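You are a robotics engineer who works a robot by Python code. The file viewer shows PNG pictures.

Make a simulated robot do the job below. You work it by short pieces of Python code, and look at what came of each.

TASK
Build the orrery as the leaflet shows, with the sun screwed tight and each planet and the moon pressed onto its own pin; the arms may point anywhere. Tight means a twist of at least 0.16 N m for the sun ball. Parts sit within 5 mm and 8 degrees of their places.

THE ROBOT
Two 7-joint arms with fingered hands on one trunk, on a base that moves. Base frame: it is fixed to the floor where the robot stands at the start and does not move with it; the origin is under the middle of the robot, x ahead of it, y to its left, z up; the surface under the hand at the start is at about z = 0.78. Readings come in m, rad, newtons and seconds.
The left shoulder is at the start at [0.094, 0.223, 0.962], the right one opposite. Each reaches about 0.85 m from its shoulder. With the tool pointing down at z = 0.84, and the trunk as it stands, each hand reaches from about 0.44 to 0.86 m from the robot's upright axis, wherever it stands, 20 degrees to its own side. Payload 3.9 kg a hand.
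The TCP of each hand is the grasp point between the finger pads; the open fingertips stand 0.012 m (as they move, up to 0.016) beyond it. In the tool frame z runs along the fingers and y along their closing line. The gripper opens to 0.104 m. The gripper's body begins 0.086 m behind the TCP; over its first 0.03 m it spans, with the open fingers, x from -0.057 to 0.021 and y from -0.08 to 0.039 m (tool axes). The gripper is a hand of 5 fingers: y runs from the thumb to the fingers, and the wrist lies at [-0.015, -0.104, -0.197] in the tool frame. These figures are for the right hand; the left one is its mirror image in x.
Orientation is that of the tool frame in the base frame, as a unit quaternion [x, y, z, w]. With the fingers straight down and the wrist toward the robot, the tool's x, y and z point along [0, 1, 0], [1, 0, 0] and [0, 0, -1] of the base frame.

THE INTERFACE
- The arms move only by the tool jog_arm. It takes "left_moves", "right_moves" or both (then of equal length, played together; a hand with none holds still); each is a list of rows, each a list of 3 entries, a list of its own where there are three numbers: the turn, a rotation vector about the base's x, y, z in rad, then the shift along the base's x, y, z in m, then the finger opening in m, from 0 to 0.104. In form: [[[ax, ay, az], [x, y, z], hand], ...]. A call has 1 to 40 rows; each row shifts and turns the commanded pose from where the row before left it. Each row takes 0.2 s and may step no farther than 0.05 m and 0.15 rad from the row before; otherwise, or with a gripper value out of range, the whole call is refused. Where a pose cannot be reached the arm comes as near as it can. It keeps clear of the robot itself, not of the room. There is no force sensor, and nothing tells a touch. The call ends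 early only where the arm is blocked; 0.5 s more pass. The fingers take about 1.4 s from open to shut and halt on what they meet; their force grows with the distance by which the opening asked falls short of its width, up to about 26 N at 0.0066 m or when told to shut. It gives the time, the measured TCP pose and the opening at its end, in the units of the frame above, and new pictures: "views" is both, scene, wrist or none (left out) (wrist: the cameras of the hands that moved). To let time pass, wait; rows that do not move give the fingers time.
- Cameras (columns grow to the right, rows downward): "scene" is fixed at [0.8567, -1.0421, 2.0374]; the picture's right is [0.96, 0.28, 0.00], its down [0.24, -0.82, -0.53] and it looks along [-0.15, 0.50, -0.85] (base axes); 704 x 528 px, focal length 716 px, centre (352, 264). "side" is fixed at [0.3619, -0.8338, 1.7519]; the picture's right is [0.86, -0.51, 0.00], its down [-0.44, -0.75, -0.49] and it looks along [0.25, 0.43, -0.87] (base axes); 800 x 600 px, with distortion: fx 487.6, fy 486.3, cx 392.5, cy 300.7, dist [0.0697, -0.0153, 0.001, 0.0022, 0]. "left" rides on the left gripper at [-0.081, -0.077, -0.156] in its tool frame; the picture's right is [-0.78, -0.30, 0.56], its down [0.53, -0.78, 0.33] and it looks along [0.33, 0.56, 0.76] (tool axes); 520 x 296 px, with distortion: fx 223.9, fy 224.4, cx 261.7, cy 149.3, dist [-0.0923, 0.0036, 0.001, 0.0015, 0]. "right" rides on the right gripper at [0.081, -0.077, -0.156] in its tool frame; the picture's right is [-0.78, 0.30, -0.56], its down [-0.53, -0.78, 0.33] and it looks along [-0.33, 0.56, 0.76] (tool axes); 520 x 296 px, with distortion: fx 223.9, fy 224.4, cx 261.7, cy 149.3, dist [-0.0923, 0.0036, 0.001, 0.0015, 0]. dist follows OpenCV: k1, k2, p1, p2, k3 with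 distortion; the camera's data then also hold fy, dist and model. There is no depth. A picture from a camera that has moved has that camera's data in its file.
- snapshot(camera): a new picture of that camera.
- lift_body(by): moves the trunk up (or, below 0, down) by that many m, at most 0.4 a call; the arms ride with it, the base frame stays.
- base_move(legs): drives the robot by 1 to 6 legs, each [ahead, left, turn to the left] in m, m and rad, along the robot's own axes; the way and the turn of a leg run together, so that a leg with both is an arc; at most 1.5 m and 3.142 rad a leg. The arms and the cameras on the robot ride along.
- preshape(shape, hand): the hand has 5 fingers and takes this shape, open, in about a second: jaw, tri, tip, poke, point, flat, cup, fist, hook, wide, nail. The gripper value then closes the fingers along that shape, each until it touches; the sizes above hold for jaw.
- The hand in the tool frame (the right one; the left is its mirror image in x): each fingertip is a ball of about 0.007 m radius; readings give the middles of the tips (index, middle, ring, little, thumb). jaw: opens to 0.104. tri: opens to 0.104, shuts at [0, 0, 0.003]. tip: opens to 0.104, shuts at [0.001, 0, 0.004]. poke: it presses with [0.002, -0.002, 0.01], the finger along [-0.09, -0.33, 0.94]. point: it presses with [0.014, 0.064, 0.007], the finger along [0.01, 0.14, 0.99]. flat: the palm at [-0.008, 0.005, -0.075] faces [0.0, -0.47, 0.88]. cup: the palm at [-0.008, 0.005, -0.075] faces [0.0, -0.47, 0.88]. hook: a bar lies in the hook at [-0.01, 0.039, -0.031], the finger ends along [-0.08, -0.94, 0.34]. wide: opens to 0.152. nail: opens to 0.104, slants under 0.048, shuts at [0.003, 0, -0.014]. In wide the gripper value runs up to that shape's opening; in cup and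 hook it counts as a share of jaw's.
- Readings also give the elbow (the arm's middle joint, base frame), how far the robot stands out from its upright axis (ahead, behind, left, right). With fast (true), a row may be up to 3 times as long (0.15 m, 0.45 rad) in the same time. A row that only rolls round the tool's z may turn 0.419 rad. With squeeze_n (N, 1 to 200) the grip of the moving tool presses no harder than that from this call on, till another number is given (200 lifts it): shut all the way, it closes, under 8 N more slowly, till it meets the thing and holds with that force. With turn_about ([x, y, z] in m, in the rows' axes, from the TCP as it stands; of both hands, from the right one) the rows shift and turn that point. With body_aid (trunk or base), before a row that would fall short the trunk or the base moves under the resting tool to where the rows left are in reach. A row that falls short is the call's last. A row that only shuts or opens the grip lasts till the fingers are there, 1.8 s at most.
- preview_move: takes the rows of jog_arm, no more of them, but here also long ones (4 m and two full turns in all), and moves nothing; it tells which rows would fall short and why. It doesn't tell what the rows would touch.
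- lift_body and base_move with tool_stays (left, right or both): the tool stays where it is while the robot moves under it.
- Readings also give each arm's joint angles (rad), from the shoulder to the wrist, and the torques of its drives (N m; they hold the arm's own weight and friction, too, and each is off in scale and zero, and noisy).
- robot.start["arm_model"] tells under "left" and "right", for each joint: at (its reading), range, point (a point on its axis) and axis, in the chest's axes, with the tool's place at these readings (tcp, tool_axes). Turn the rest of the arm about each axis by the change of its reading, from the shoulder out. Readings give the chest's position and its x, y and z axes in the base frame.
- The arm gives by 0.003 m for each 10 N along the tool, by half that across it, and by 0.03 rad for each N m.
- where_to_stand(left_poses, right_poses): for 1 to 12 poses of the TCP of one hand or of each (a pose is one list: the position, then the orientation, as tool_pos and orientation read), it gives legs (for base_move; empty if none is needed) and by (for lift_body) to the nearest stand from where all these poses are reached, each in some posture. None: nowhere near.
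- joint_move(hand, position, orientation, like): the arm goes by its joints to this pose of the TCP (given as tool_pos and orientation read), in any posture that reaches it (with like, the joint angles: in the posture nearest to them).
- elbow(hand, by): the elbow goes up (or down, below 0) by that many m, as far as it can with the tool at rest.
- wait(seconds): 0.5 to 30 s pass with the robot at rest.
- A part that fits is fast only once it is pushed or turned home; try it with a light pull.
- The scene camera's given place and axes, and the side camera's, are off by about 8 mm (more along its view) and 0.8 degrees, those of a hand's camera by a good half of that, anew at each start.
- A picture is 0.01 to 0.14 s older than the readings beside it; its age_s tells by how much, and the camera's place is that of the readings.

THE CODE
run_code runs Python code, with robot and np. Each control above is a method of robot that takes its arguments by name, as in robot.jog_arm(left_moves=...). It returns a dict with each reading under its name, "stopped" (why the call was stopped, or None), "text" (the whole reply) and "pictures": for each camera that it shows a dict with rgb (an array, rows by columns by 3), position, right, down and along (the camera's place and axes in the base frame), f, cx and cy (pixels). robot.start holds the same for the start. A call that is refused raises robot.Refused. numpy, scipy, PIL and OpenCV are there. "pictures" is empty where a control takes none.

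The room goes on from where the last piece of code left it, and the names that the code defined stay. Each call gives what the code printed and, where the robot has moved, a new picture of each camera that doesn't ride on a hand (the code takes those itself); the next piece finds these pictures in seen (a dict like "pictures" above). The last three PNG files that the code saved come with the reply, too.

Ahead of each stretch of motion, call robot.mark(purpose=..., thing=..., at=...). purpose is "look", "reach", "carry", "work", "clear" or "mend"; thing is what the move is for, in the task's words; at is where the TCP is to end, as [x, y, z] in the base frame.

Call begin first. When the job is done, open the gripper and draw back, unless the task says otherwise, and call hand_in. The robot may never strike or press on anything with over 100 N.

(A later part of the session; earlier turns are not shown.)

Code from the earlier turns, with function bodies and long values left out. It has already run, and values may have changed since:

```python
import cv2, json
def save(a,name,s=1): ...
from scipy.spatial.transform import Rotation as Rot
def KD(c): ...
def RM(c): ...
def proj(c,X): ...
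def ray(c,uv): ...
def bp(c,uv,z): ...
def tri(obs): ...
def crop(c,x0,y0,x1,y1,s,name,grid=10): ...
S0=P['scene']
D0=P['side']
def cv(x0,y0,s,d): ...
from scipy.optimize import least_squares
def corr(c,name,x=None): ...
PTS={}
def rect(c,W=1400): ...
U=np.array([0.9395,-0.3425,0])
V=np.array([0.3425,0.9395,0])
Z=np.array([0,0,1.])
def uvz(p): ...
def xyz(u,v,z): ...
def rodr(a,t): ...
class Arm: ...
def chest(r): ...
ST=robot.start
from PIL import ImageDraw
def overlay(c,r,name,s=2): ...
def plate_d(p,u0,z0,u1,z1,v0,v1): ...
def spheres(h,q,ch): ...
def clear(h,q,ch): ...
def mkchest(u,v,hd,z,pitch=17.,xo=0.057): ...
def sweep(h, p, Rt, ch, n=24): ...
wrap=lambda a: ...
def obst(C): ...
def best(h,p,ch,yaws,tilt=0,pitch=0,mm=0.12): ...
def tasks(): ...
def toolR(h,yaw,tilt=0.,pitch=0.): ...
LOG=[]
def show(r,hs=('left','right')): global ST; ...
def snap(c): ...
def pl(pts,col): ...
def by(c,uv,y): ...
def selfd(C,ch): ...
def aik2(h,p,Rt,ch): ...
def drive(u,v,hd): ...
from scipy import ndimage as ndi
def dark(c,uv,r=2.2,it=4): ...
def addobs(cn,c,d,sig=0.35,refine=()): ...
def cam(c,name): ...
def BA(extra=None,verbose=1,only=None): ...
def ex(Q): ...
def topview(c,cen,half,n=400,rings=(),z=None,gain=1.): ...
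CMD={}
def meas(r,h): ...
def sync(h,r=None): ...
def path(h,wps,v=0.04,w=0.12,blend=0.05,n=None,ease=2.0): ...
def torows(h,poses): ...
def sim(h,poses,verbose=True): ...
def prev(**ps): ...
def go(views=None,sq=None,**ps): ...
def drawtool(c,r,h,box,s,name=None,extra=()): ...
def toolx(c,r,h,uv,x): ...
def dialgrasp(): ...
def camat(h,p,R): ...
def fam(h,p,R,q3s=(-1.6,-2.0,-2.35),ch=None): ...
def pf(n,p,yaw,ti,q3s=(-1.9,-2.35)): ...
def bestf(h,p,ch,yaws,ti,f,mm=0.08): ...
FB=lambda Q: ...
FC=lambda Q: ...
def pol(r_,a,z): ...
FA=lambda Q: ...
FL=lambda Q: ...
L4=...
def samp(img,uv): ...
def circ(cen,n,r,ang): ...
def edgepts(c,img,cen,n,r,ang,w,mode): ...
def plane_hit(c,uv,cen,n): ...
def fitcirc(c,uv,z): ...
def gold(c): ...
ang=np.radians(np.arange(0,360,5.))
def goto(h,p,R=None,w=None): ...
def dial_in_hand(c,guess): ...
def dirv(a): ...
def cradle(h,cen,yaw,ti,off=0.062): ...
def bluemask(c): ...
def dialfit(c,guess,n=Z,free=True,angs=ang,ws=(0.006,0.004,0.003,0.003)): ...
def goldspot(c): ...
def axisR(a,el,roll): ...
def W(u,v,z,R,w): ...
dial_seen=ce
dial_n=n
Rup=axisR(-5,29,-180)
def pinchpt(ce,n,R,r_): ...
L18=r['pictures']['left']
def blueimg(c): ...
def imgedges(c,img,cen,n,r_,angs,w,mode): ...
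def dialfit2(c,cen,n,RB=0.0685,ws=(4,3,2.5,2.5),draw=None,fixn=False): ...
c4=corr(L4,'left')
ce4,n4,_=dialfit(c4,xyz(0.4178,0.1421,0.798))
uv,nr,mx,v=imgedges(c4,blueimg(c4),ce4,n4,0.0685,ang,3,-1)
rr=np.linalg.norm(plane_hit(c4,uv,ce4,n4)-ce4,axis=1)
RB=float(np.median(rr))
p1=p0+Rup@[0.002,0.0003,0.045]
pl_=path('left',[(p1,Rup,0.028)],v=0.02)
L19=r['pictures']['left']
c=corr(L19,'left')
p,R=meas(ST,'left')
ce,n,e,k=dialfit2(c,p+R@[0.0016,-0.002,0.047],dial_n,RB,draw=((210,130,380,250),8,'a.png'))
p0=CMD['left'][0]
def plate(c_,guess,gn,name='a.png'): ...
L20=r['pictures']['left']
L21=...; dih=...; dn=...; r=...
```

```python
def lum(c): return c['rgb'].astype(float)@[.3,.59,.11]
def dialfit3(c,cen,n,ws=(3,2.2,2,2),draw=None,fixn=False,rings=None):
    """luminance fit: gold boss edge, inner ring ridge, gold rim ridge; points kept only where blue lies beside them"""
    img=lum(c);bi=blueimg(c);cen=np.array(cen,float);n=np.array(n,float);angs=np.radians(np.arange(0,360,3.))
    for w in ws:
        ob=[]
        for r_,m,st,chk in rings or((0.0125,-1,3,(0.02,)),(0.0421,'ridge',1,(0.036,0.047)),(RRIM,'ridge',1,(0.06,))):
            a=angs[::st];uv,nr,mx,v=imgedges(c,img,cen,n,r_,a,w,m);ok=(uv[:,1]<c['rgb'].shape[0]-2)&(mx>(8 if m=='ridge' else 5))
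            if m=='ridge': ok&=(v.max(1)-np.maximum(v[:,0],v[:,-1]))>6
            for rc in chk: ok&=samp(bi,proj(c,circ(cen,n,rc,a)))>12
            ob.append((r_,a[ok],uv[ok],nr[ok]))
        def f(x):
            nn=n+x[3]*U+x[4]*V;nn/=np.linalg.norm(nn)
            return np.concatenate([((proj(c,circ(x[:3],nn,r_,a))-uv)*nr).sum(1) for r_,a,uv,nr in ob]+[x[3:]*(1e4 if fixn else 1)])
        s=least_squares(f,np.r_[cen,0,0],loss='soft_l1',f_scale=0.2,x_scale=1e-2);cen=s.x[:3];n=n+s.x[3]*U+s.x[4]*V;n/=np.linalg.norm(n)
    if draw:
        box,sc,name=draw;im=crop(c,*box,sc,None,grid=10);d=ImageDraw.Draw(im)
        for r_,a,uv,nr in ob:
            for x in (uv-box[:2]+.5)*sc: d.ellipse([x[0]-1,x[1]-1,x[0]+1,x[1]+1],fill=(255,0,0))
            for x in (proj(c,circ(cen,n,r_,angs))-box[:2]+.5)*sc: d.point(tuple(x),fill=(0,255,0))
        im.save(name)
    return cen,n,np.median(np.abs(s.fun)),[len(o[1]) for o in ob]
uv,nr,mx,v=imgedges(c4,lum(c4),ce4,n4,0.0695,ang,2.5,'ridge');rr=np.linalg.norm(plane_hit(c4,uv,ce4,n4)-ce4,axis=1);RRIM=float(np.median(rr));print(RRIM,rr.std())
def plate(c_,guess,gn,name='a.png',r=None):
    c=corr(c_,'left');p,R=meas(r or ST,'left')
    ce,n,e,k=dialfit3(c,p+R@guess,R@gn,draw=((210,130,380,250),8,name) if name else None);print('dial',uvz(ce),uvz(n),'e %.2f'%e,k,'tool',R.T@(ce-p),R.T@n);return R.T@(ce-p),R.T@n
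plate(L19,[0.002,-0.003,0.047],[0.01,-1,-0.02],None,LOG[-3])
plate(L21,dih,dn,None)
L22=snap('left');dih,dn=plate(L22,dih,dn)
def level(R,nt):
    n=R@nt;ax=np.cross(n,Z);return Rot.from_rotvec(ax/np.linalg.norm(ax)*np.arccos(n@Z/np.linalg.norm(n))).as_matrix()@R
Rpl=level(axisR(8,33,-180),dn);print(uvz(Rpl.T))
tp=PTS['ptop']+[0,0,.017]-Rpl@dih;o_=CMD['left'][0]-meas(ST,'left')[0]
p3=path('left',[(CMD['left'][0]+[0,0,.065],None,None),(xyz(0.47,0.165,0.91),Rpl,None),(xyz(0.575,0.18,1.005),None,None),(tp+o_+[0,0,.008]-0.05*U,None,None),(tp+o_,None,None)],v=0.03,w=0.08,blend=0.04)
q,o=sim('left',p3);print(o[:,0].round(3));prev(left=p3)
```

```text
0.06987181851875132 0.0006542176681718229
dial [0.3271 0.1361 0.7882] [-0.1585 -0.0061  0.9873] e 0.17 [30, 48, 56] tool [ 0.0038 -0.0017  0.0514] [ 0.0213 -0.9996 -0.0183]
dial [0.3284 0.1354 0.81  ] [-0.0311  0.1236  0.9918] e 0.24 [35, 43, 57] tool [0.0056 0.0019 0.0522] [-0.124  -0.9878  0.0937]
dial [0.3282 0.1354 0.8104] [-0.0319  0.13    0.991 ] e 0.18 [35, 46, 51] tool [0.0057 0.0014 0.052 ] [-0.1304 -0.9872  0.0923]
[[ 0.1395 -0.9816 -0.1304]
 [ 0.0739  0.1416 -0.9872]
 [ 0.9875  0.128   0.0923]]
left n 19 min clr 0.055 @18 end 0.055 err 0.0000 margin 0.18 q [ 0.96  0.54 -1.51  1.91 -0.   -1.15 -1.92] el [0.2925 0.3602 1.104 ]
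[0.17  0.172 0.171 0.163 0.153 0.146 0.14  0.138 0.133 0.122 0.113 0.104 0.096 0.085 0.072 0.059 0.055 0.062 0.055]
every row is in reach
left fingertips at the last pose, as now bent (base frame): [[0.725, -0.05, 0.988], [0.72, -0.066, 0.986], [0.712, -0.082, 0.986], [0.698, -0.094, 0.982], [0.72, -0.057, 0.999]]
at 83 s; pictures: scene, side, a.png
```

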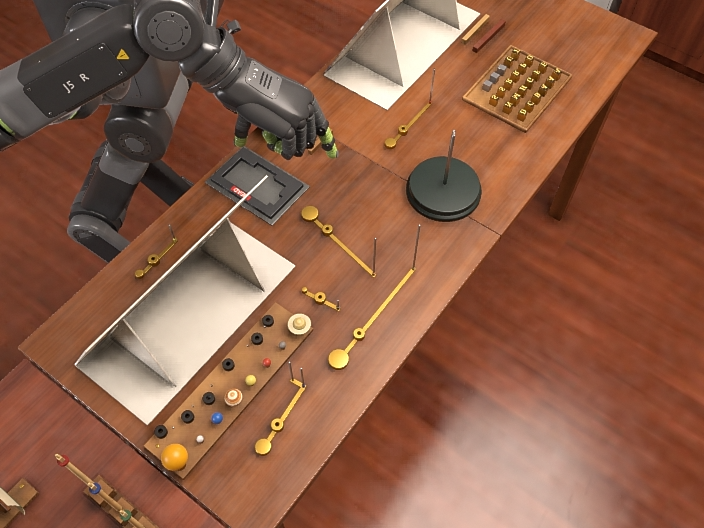

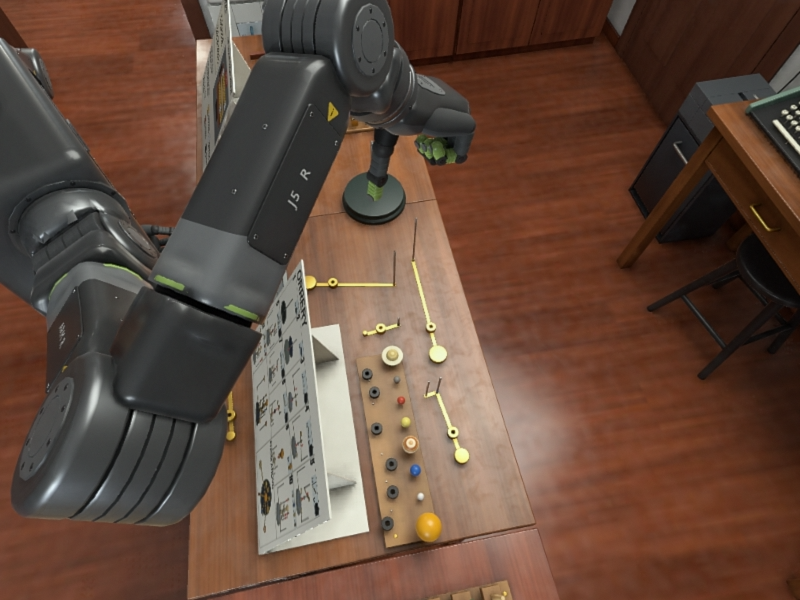

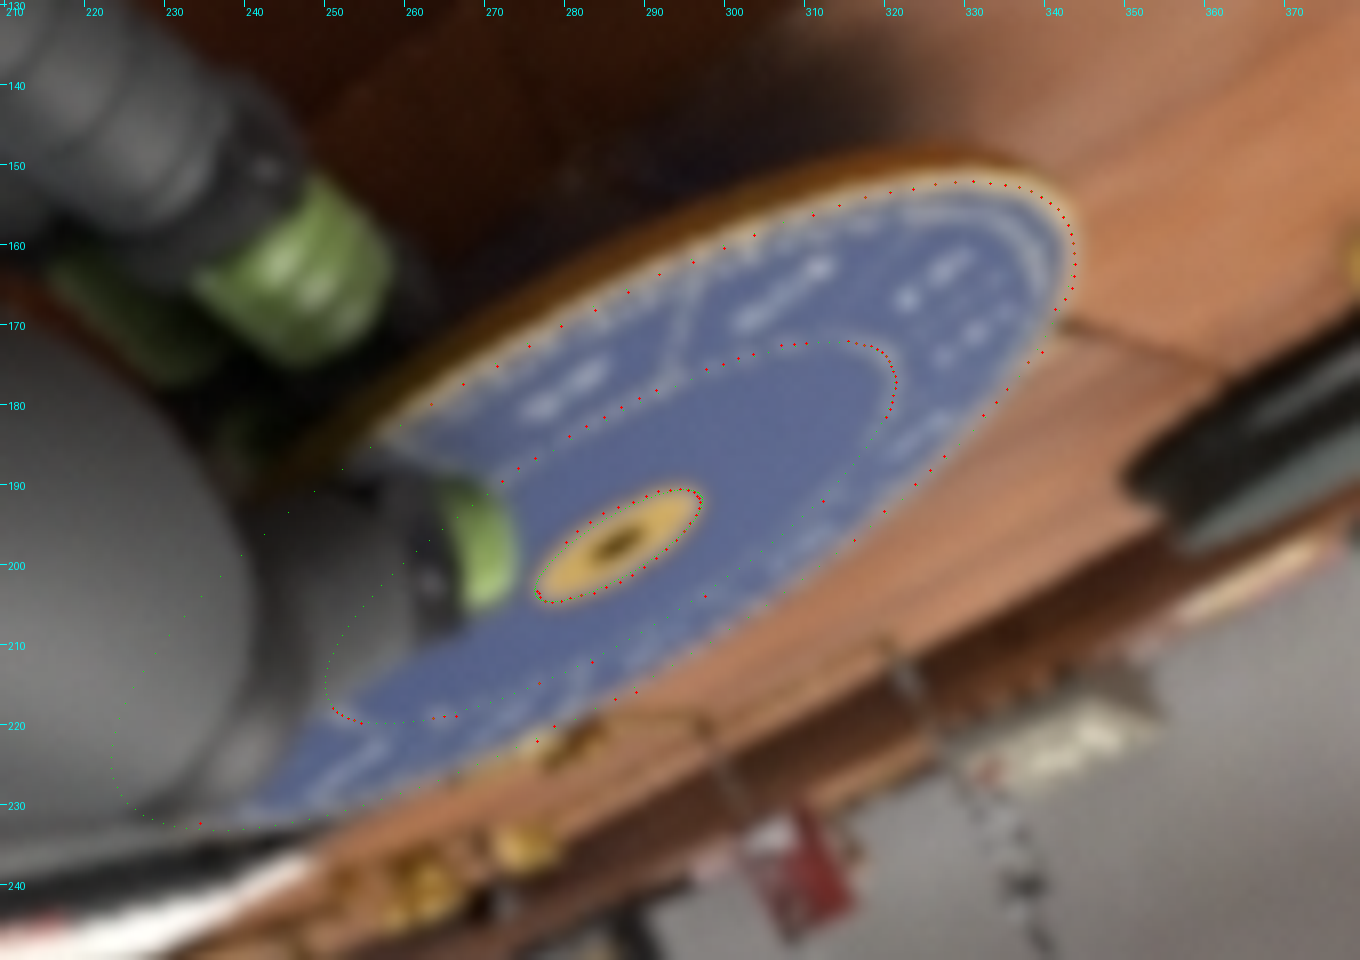

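```python
robot.mark(purpose='carry',thing='dial',at=(PTS['pbot']+[0,0,0.02]-Rpl@dih).tolist())
r=go(left=p3,views='wrist');L23=r['pictures']['left'];dih,dn=plate(L23,dih,dn)
S2=snap('scene');D2=snap('side')
drawtool(corr(L23,'left'),ST,'left',(0,0,520,296),3,'l.png')
save(np.hstack([np.array(crop(S2,400,80,510,230,6,None)),np.array(crop(D2,320,90,430,240,6,None))]),'b.png')
```

```text
left meas-cmd uvz [-2.1235  1.5005  0.0618] mm [ 0.0057  0.0015 -0.0002]
clock 87.9 stopped None
left uvz [0.6927 0.1927 0.9904] w 0.0 q [ 0.96  0.55 -1.52  1.93 -0.01 -1.16 -1.91] el [0.2902 0.3623 1.1084] clr 0.054
["left joints allow a turn about the tool's z of: [2.094, -6.109]"]
dial [0.746  0.1948 0.9902] [ 0.0175 -0.022   0.9996] e 0.27 [36, 47, 47] tool [0.0053 0.0043 0.0529] [-0.112 -0.988  0.106]
at 89 s; pictures: scene, side, a.png, l.png, b.png
```

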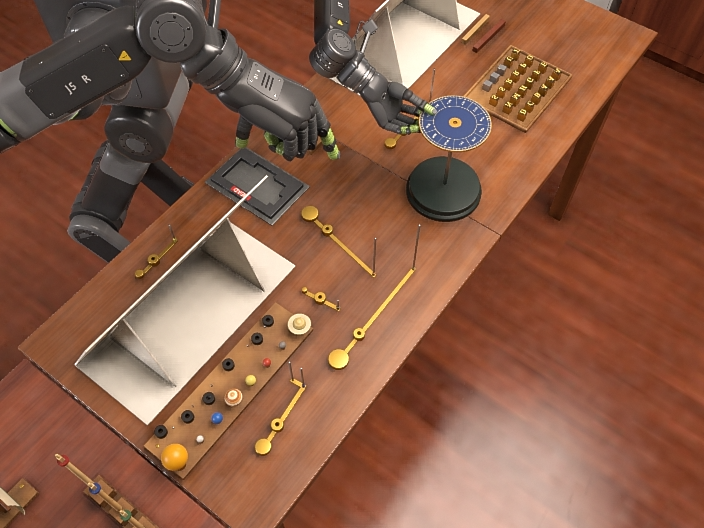

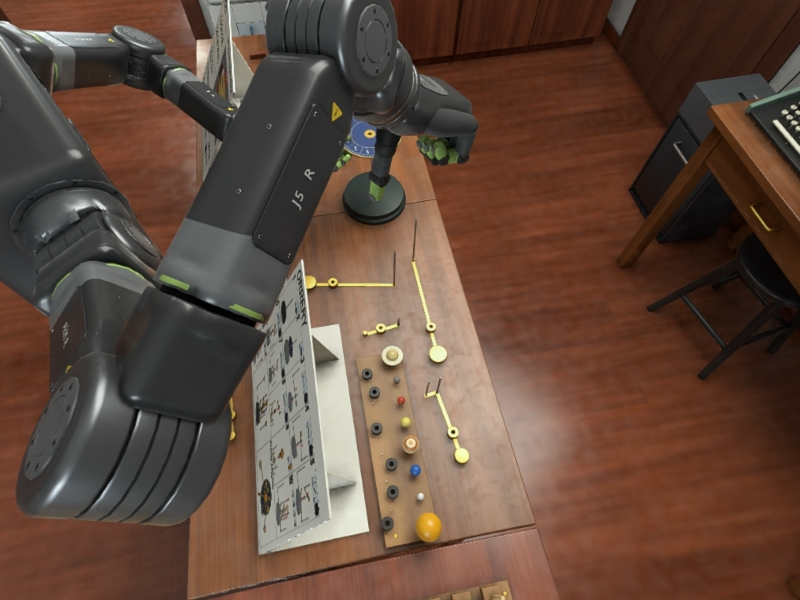

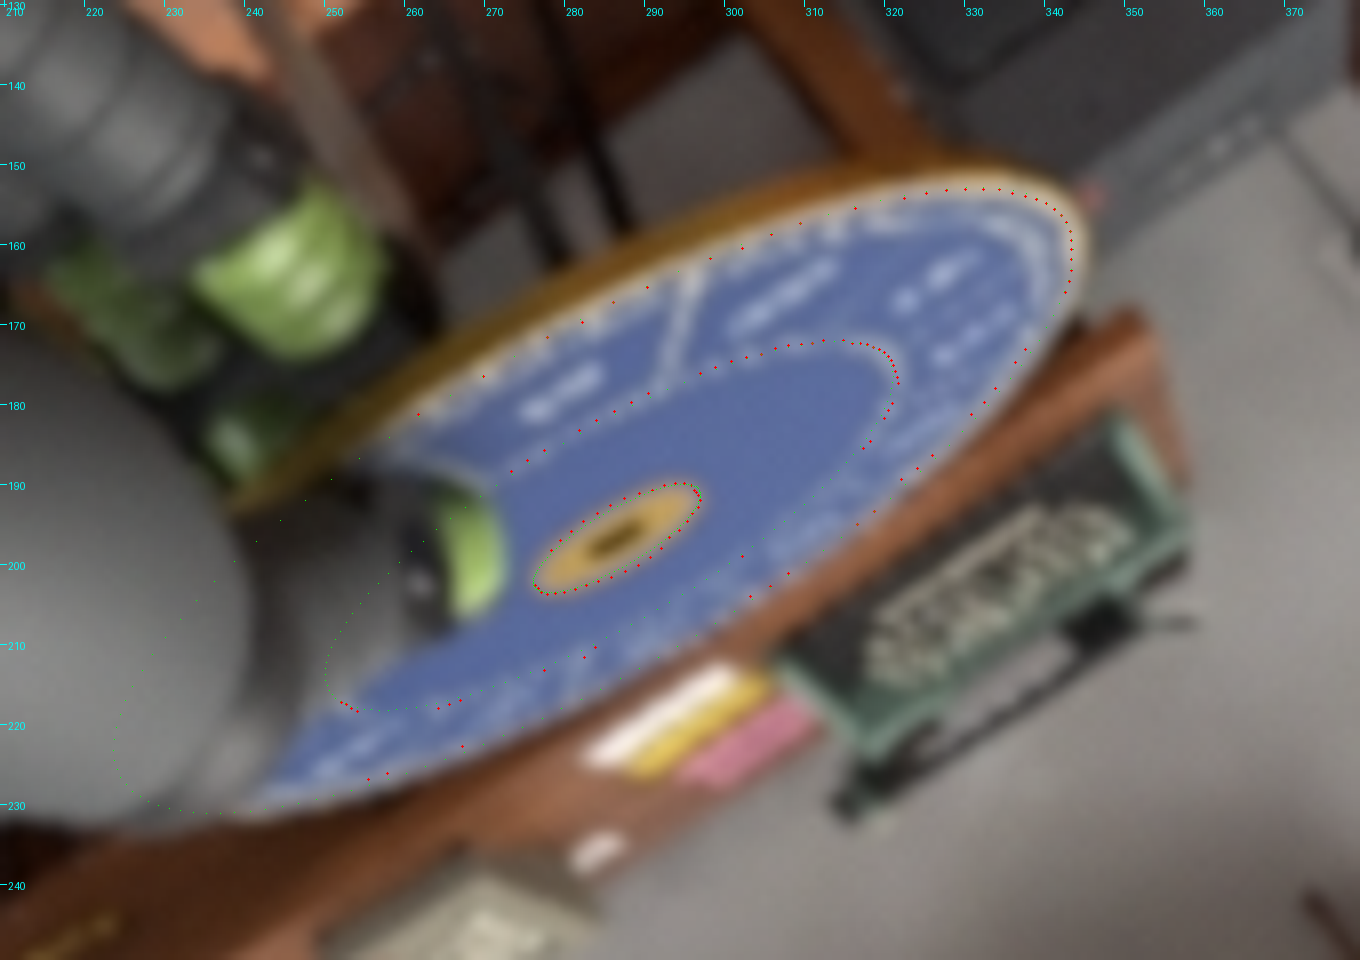

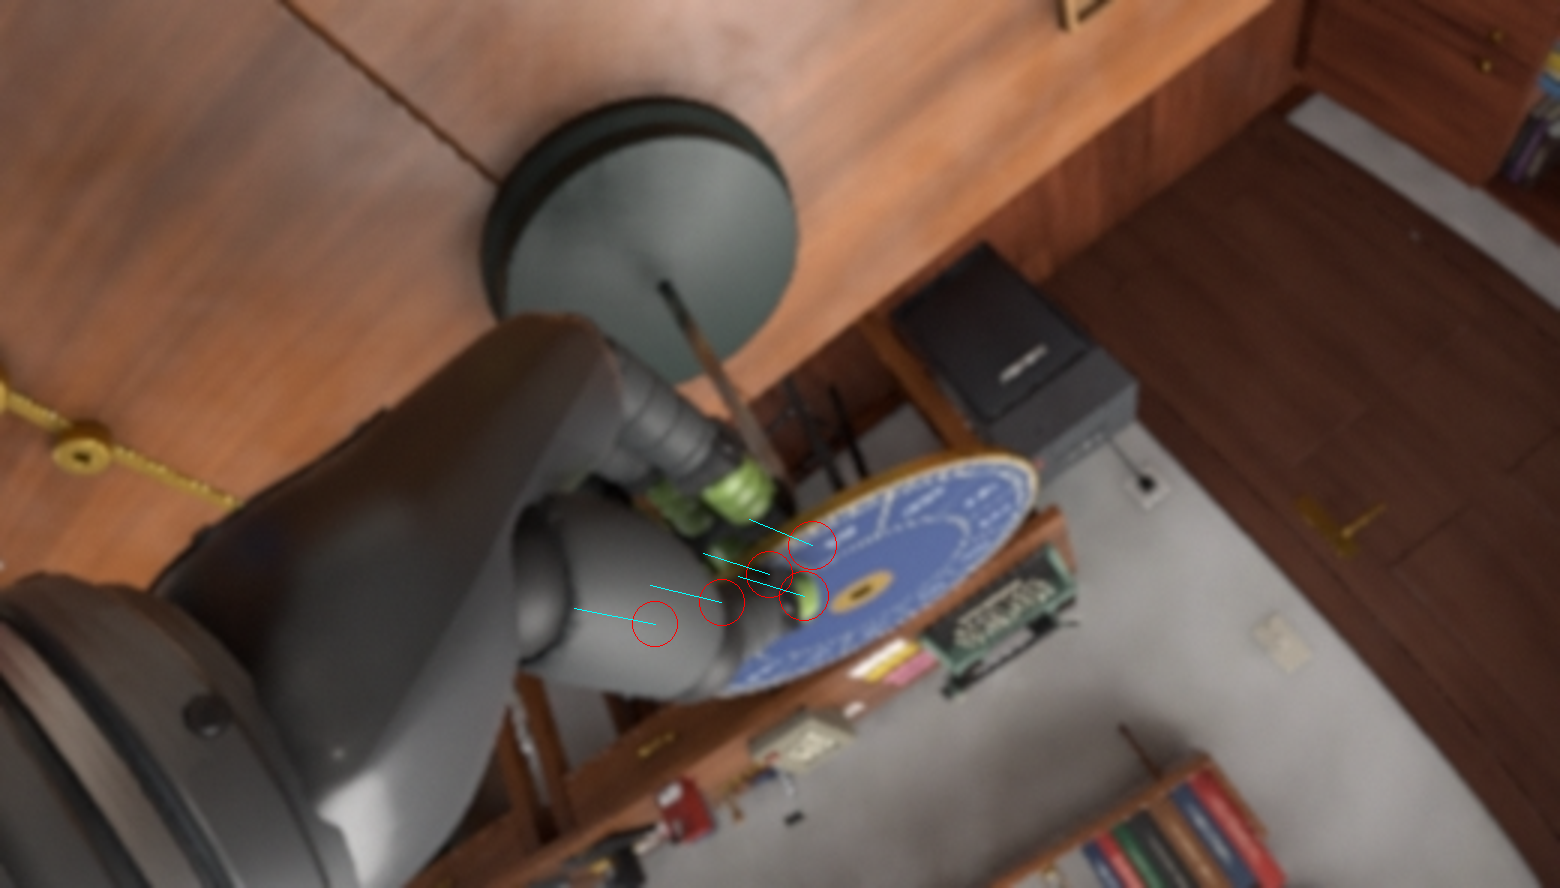

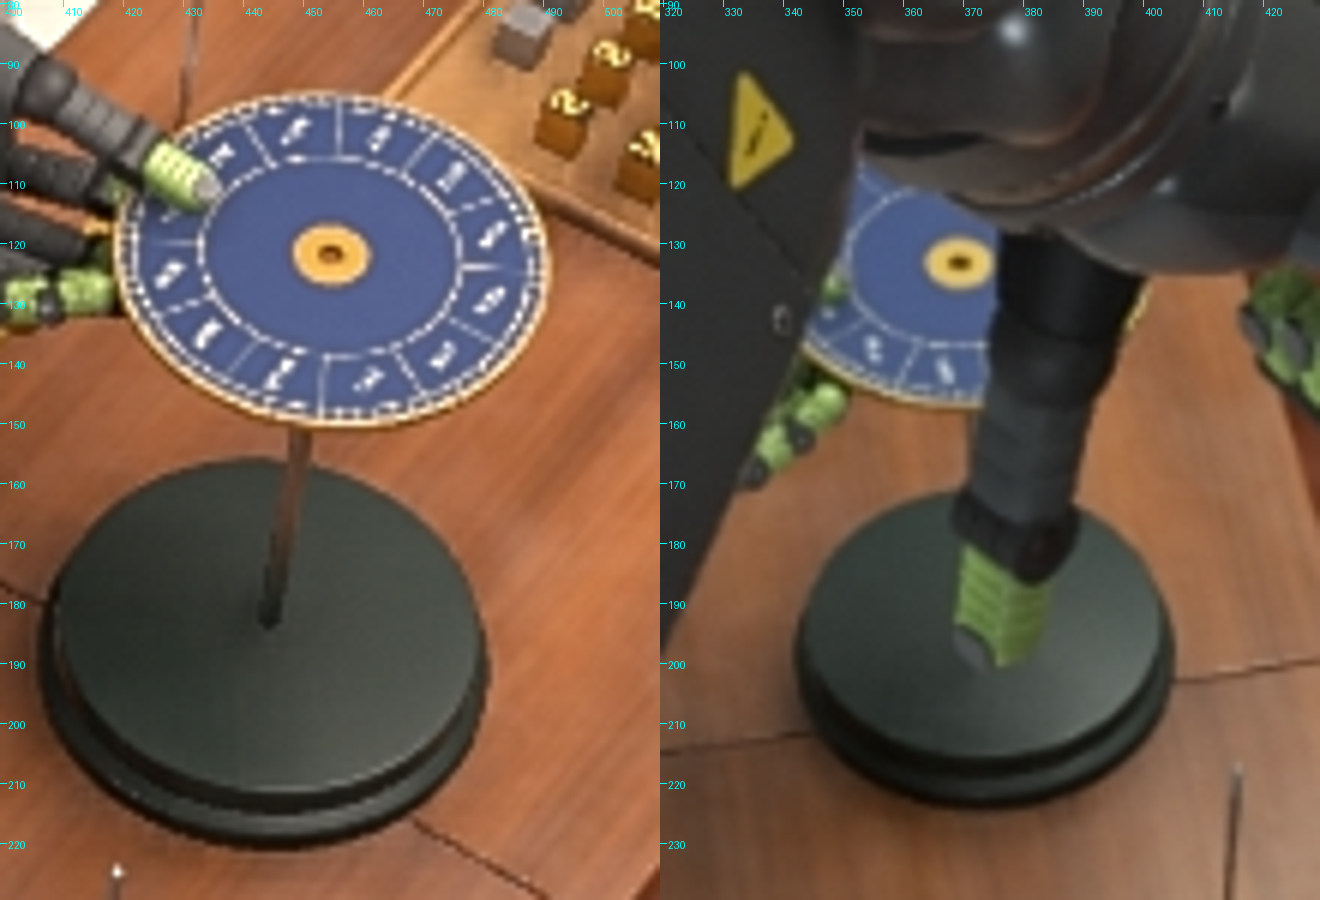

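```python
def rodline(c,xy,z0,z1,rad,nz=40,show=None):
    """lateral offset (m, + = to the camera's left) of a vertical rod from xy, by edge pairs; per height"""
    d=np.r_[xy[:2]-c['position'][:2],0];d/=np.linalg.norm(d);lat=np.cross(Z,d)
    t=np.linspace(-3*rad-.003,3*rad+.003,121);zs=np.linspace(z0,z1,nz)
    X=np.r_[xy[:2],0]+zs[:,None,None]*Z+t[None,:,None]*lat
    uv=proj(c,X.reshape(-1,3)).reshape(nz,len(t),2).astype(np.float32)
    im=cv2.remap(c['rgb'].astype(np.float32),uv[...,0],uv[...,1],cv2.INTER_CUBIC)
    g=np.linalg.norm(np.gradient(ndi.gaussian_filter1d(im,1.5,axis=0),axis=1)*[.6,1,.4],axis=2)
    return im[::-1],t,zs,g,lat
def rodoff(c,xy,z0,z1,rad):
    im,t,zs,g,lat=rodline(c,xy,z0,z1,rad);G=np.sqrt(g+1e-6)
    os_=np.linspace(-.005,.005,101);best=None
    for rr in rad*np.linspace(.8,1.3,11):
        sc=np.array([sum((np.interp(o-rr,t,r_)*np.interp(o+rr,t,r_)) for r_ in G) for o in os_]);i=sc.argmax()
        if best is None or sc[i]>best[0]: best=(sc[i],os_[i],rr)
    return best[1],best[2],lat,im
R5=snap('right')
cams=dict(S0=corr(S0,'scene'),D0=corr(D0,'side'),L23=corr(L23,'left'),R5=corr(R5,'right'),S2=corr(S2,'scene'))
ims=[]
for k,(z0,z1) in dict(S0=(0.82,0.965),D0=(0.82,0.965),L23=(0.82,0.925),R5=(0.82,0.89),S2=(0.82,0.91)).items():
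    zm=(z0+z1)/2;out=[]
    for a,b in((z0,zm),(zm,z1)):
        o,rr,lat,im=rodoff(cams[k],PTS['ptop'],a,b,0.004);out.append((round(o*1e3,2),round(rr*1e3,2)))
    print(k,'post off,rad',out,'lat',uvz(lat)[:2]);ims.append(cv2.resize(np.clip(rodline(cams[k],PTS['ptop'],0.80,1.0,0.004,200)[0]*1.5,0,255).astype(np.uint8),(300,1000)))
save(np.hstack(ims),'a.png')
p,R=meas(ST,'left');ceL=p+R@dih
cams['D2']=corr(D2,'side');rays=[]
for k in('L23','S2','D2','R5'):
    c=cams[k];uv0=proj(c,ceL)[0]
    if k=='L23': ce=ceL;n=R@dn
    else:
        uv0=dark(c,uv0,2.5);d_=ray(c,uv0);ce0=c['position']+d_*np.linalg.norm(ceL-c['position']);ce,n,e,kk=dialfit3(c,ce0,Z,ws=(2,1.8,1.8))
    d=np.r_[PTS['ptop'][:2]-c['position'][:2],0];d/=np.linalg.norm(d);lat=np.cross(Z,d)
    print(k,uvz(ce),uvz(n),'lateral %.2f'%((ce-PTS['ptop'])@lat*1e3));rays.append((c,proj(c,ce)[0]))
print(tri(rays),uvz(tri(rays)[0]),uvz(PTS['ptop']))
save(R5['rgb'],'r.png',2.5)
```

```text
S0 post off,rad [(0.3, 3.8), (0.5, 4.0)] lat [-0.9063 -0.4225]
D0 post off,rad [(0.2, 4.2), (0.3, 4.2)] lat [-0.9904  0.1379]
L23 post off,rad [(-5.0, 3.8), (-5.0, 4.0)] lat [0.1937 0.9811]
R5 post off,rad [(-0.1, 3.4), (-0.6, 3.6)] lat [-0.9654  0.2607]
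S2 post off,rad [(0.2, 4.0), (0.0, 4.0)] lat [-0.9063 -0.4225]
L23 [0.746  0.1948 0.9902] [ 0.0175 -0.022   0.9996] lateral -0.89
S2 [0.7387 0.2128 0.9647] [-0.0304 -0.0094  0.9995] lateral -0.71
D2 [0.7384 0.1141 1.0542] [-0.0792  0.1438  0.9864] lateral -3.85
R5 [0.7496 0.2011 0.9649] [-0.0635 -0.1164  0.9912] lateral -2.13
(array([ 0.7684, -0.0767,  0.9862]), [array([-4.1, -0.9]), array([-0.6,  1.4]), array([-0.6, -0.6]), array([ 0.3, -2.7])]) [0.7482 0.1911 0.9862] [0.7459 0.1958 0.9763]
at 91 s; pictures: a.png, r.png
```

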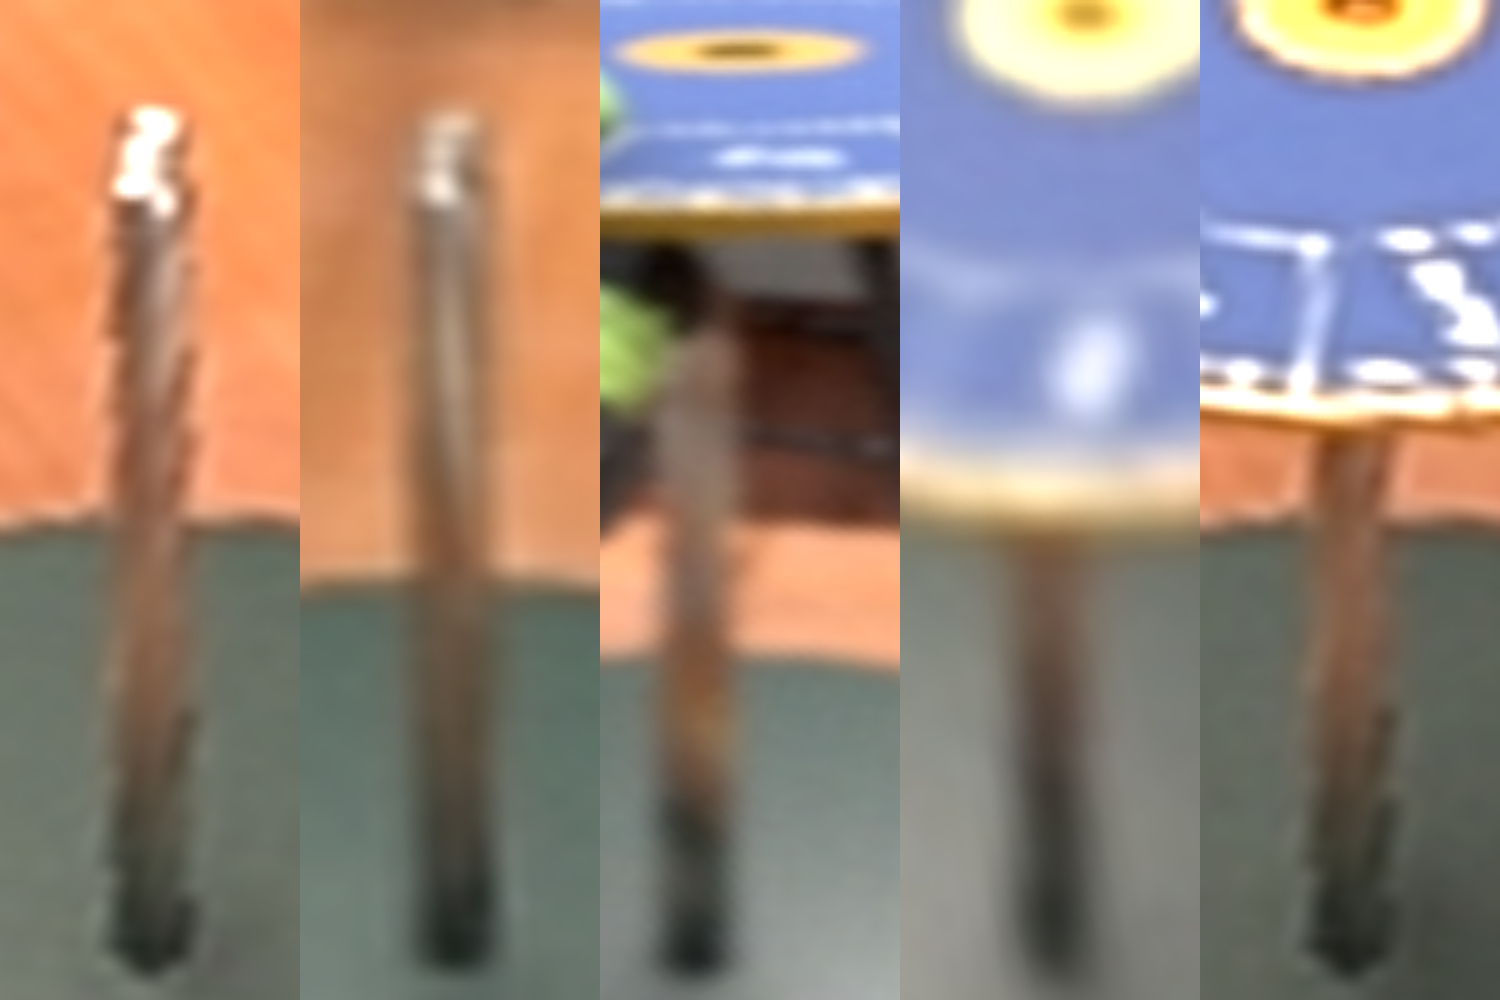

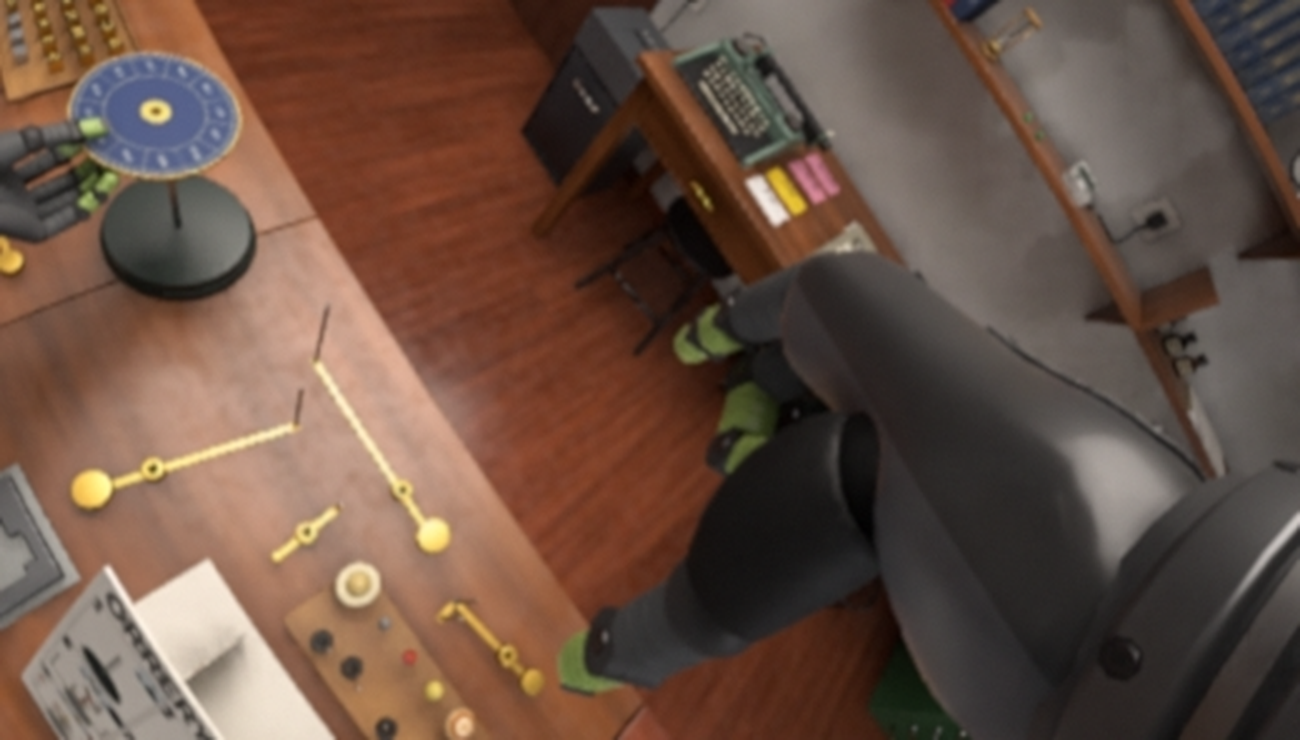

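```python
def boss(c,uv0,rad=0.0125,X=None):
    img=lum(c);uv=np.array(uv0,float)
    for it in range(4):
        ce=bp(c,uv,X[2]);a=np.radians(np.arange(0,360,10.));e,nr,mx,v=imgedges(c,img,ce,Z,rad,a,2.2,-1)
        ok=samp(blueimg(c),proj(c,circ(ce,Z,0.021,a)))>10
        p0=proj(c,circ(ce,Z,rad,a));s=least_squares(lambda x:((p0[ok]+x[:2]-e[ok])*nr[ok]).sum(1)+x[2],np.zeros(3),loss='soft_l1',f_scale=.15);uv=uv+s.x[:2]
    return uv
def latdir(c,P_): d=np.r_[P_[:2]-c['position'][:2],0];d/=np.linalg.norm(d);return np.cross(Z,d)
def lateral(c,uv,P_):
    d=ray(c,uv);lat=latdir(c,P_);f=np.cross(lat,Z);t=((P_-c['position'])@f)/(d@f);X=c['position']+t*d
    return (X-P_)@lat,X[2],lat
Xg=xyz(0.743,0.2004,0.992);A=[];b=[];rays=[]
poff=dict(L23=None,S2=0.0003,D2=0.00025,R5=-0.0003)
def rodoff(c,xy,z0,z1,rad,rng=0.005):
    im,t,zs,g,lat=rodline(c,xy,z0,z1,rad);G=np.sqrt(g+1e-6)
    os_=np.linspace(-rng,rng,int(rng*2e4)+1);best=None
    for rr in rad*np.linspace(.8,1.3,11):
        sc=sum(np.interp(os_-rr,t,r_)*np.interp(os_+rr,t,r_) for r_ in G);i=sc.argmax()
        if best is None or sc[i]>best[0]: best=(sc[i],os_[i],rr)
    return best[1],best[2],lat,im
print([rodoff(cams['L23'],PTS['ptop'],a,a+.03,.004,.008)[:2] for a in(.82,.85,.88,.9)])
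poff['L23']=rodoff(cams['L23'],PTS['ptop'],.85,.925,.004,.008)[0]
for k in poff:
    c=cams[k];uv=proj(c,ceL)[0] if k=='L23' else boss(c,proj(c,Xg)[0],X=Xg)
    o,z,lat=lateral(c,uv,PTS['ptop']);print(k,uv,'rel %.2f'%((o-poff[k])*1e3),z,uvz(lat));A.append(uvz(lat)[:2]);b.append(o-poff[k])
    if k!='L23':rays.append((c,uv))
x,res,_,_=np.linalg.lstsq(np.array(A),np.array(b),rcond=None);print(x*1e3,(np.array(A)@x-b)*1e3,uvz(tri(rays)[0]),tri(rays)[1])
```

```text
[(-0.0056, 0.0034000000000000002), (-0.0054, 0.0036000000000000003), (-0.0055, 0.004), (-0.0056, 0.0044)]
L23 [286.7214 196.967 ] rel 4.62 0.9903264361893845 [ 0.1937  0.9811 -0.    ]
S2 [454.6519 121.9569] rel 0.88 0.9993801220541159 [-0.9063 -0.4225  0.    ]
D2 [369.5103 133.373 ] rel 3.50 0.9968901726548127 [-0.9904  0.1379  0.    ]
R5 [61.8831 44.0935] rel 4.06 0.9974059571697487 [-0.9654  0.2607  0.    ]
[-2.9683  5.087 ] [-0.1996 -0.3368  0.1428  0.1297] [0.7428 0.1995 0.9942] [array([-0. ,  0.1]), array([ 0.1, -0.1]), array([-0.1,  0. ])]
at 91 s; pictures: none, as the robot has not moved
```

```python
p0=CMD['left'][0];p1=p0+xyz(0.00297,-0.00509,-0.010)
r=go(left=[(p0+(p1-p0)*[.7,.7,.4],Rpl,0.),(p1,Rpl,0.)],views='wrist')
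def dialalign(Xg,zl=(.85,.915)):
    global dih,dn,cams
    Lx=snap('left');dih,dn=plate(Lx,dih,dn,'a.png');p,R=meas(ST,'left');ceL=p+R@dih
    cams=dict(L=corr(Lx,'left'),S=corr(snap('scene'),'scene'),D=corr(snap('side'),'side'),R=corr(snap('right'),'right'))
    poff=dict(L=rodoff(cams['L'],PTS['ptop'],*zl,.004,.008)[0],S=0.0003,D=0.00025,R=rodoff(cams['R'],PTS['ptop'],.815,.875,.004)[0]);A=[];b=[];rays=[]
    for k in poff:
        c=cams[k];uv=proj(c,ceL)[0] if k=='L' else boss(c,proj(c,Xg)[0],X=Xg)
        o,z,lat=lateral(c,uv,PTS['ptop']);print(k,'post %.2f rel %.2f'%(poff[k]*1e3,(o-poff[k])*1e3),'z %.4f'%z);A.append(uvz(lat)[:2]);b.append(o-poff[k])
    x=np.linalg.lstsq(np.array(A),np.array(b),rcond=None)[0];print('offset uv mm',x*1e3,'res',(np.array(A)@x-b)*1e3);return x
x=dialalign(xyz(0.746,0.196,0.984))
```

```text
left meas-cmd uvz [-2.6362  0.142   0.3618] mm [ 0.0057  0.0015 -0.0002]
clock 93.7 stopped None
left uvz [0.6951 0.1863 0.9807] w 0.0 q [ 0.95  0.53 -1.53  1.9  -0.04 -1.15 -1.9 ] el [0.2935 0.3584 1.1024] clr 0.052
["left joints allow a turn about the tool's z of: [2.094, -6.109]"]
dial [0.7501 0.1912 0.9811] [ 0.0274 -0.0359  0.999 ] e 0.25 [35, 36, 60] tool [0.0027 0.0043 0.055 ] [-0.097  -0.9887  0.1139]
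L post -4.20 rel 0.54 z 0.9827
S post 0.30 rel -0.88 z 0.9842
D post 0.25 rel -1.01 z 0.9846
R post 0.20 rel -1.12 z 0.9845
offset uv mm [1.0641 0.2365] res [-0.1198 -0.184  -0.0069  0.1574]
at 95 s; pictures: scene, side, a.png
```

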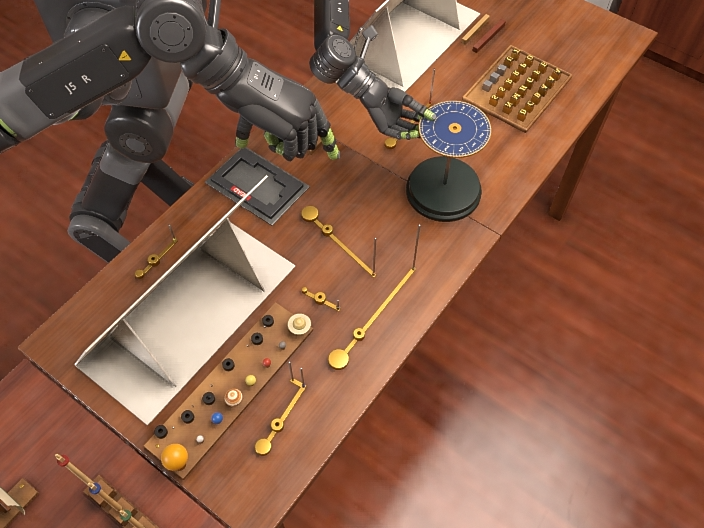

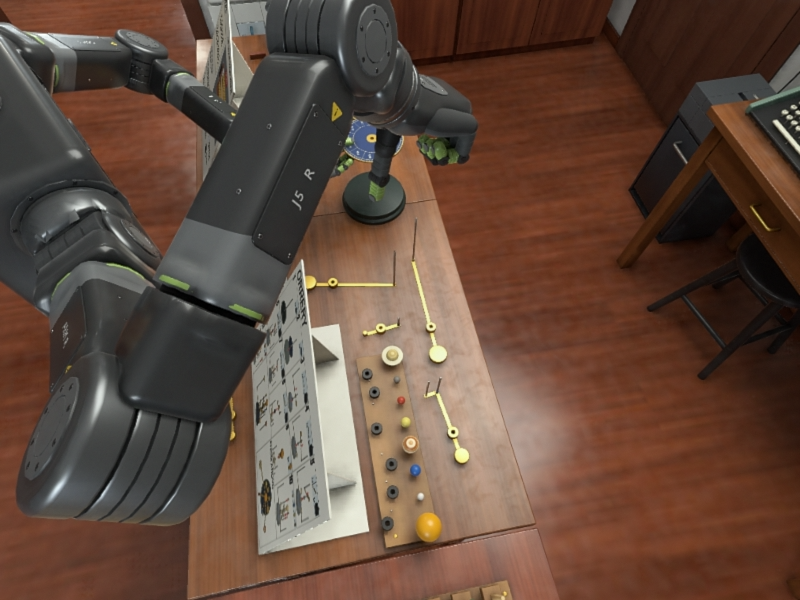

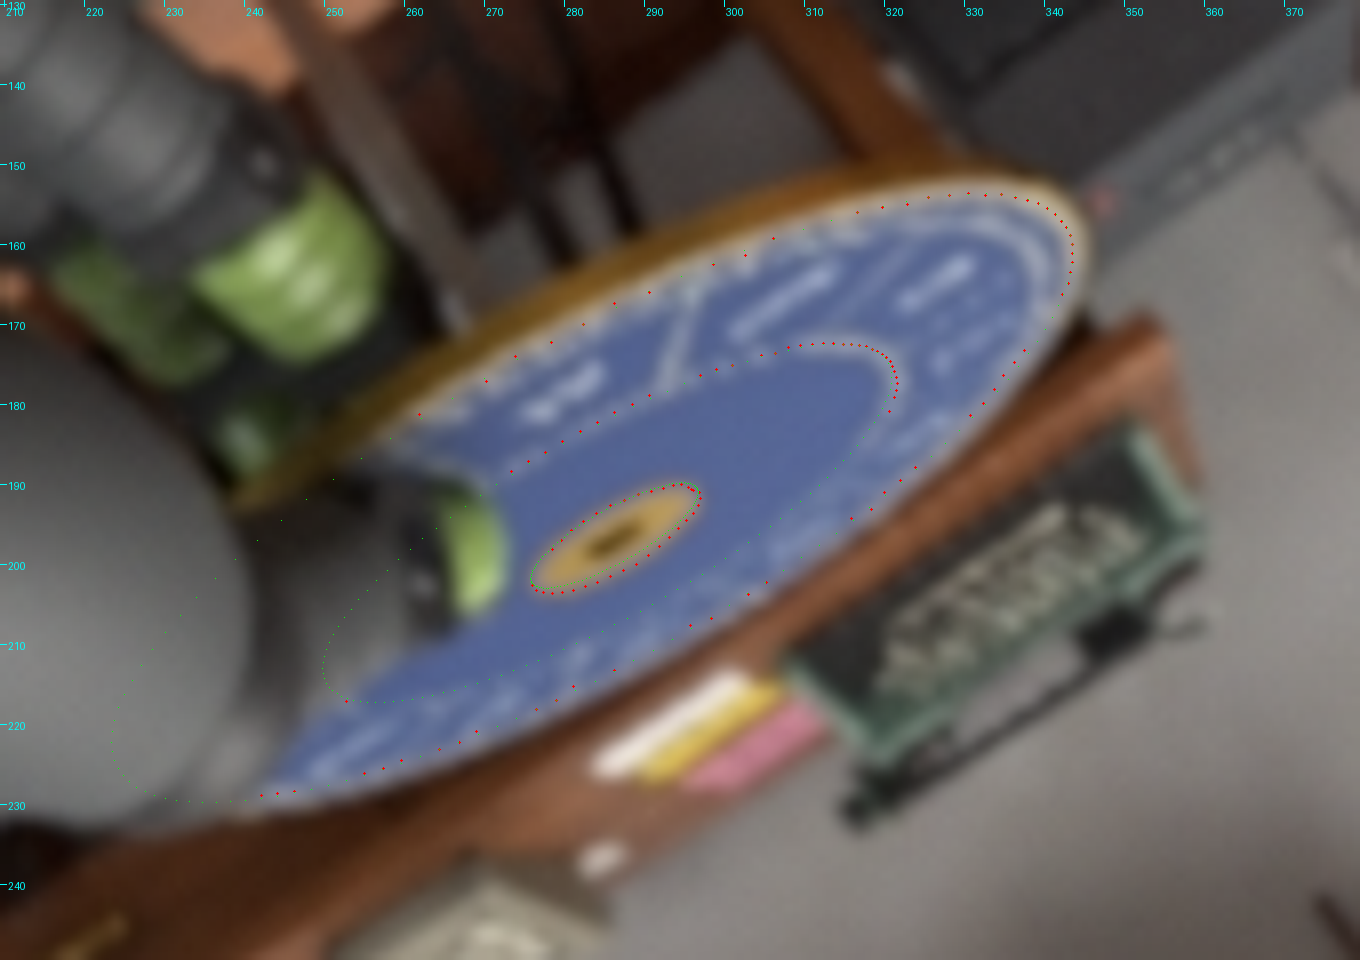

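```python
p0,R0,_=CMD['left'];cen=p0+R0@dih
R1=Rot.from_rotvec(0.7*np.cross(meas(ST,'left')[1]@dn,Z)).as_matrix()@R0
cen1=cen-xyz(x[0],x[1],0);Rpl=R1
r=go(left=[(cen1-R1@dih-[0,0,z],R1,0.) for z in(0.001,0.004,0.007,0.010)],views='wrist');print(r['left_joint torques'],LOG[-2]['left_joint torques'])
x=dialalign(xyz(0.746,0.196,0.974),(.85,.905))
save(np.hstack([np.array(crop(cams['S'],420,100,490,170,9,None)),np.array(crop(cams['R'],30,15,100,85,9,None))]),'b.png')
```

```text
left meas-cmd uvz [-3.753   3.1247  0.2897] mm [0.0015 0.0049 0.0037]
clock 98.4 stopped None
left uvz [0.693  0.189  0.9697] w 0.0 q [ 0.92  0.54 -1.52  1.88 -0.07 -1.1  -1.86] el [0.2887 0.3555 1.093 ] clr 0.051
["left joints allow a turn about the tool's z of: [2.269, -6.109]"]
[11.89, 0.17, 6.05, 5.36, -1.1, 0.35, 0.09] [11.99, 0.59, 6.28, 5.25, -1.11, 0.27, 0.1]
dial [0.7485 0.1922 0.9715] [ 0.0068 -0.0089  0.9999] e 0.28 [35, 42, 62] tool [0.0047 0.0034 0.0554] [-0.0954 -0.9895  0.1088]
L post -4.00 rel 1.04 z 0.9725
S post 0.30 rel 0.36 z 0.9758
D post 0.25 rel 0.64 z 0.9748
R post 0.10 rel 0.65 z 0.9749
offset uv mm [-0.5715  0.9975] res [-0.1656 -0.2678  0.0591  0.1584]
at 100 s; pictures: scene, side, a.png, b.png
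```

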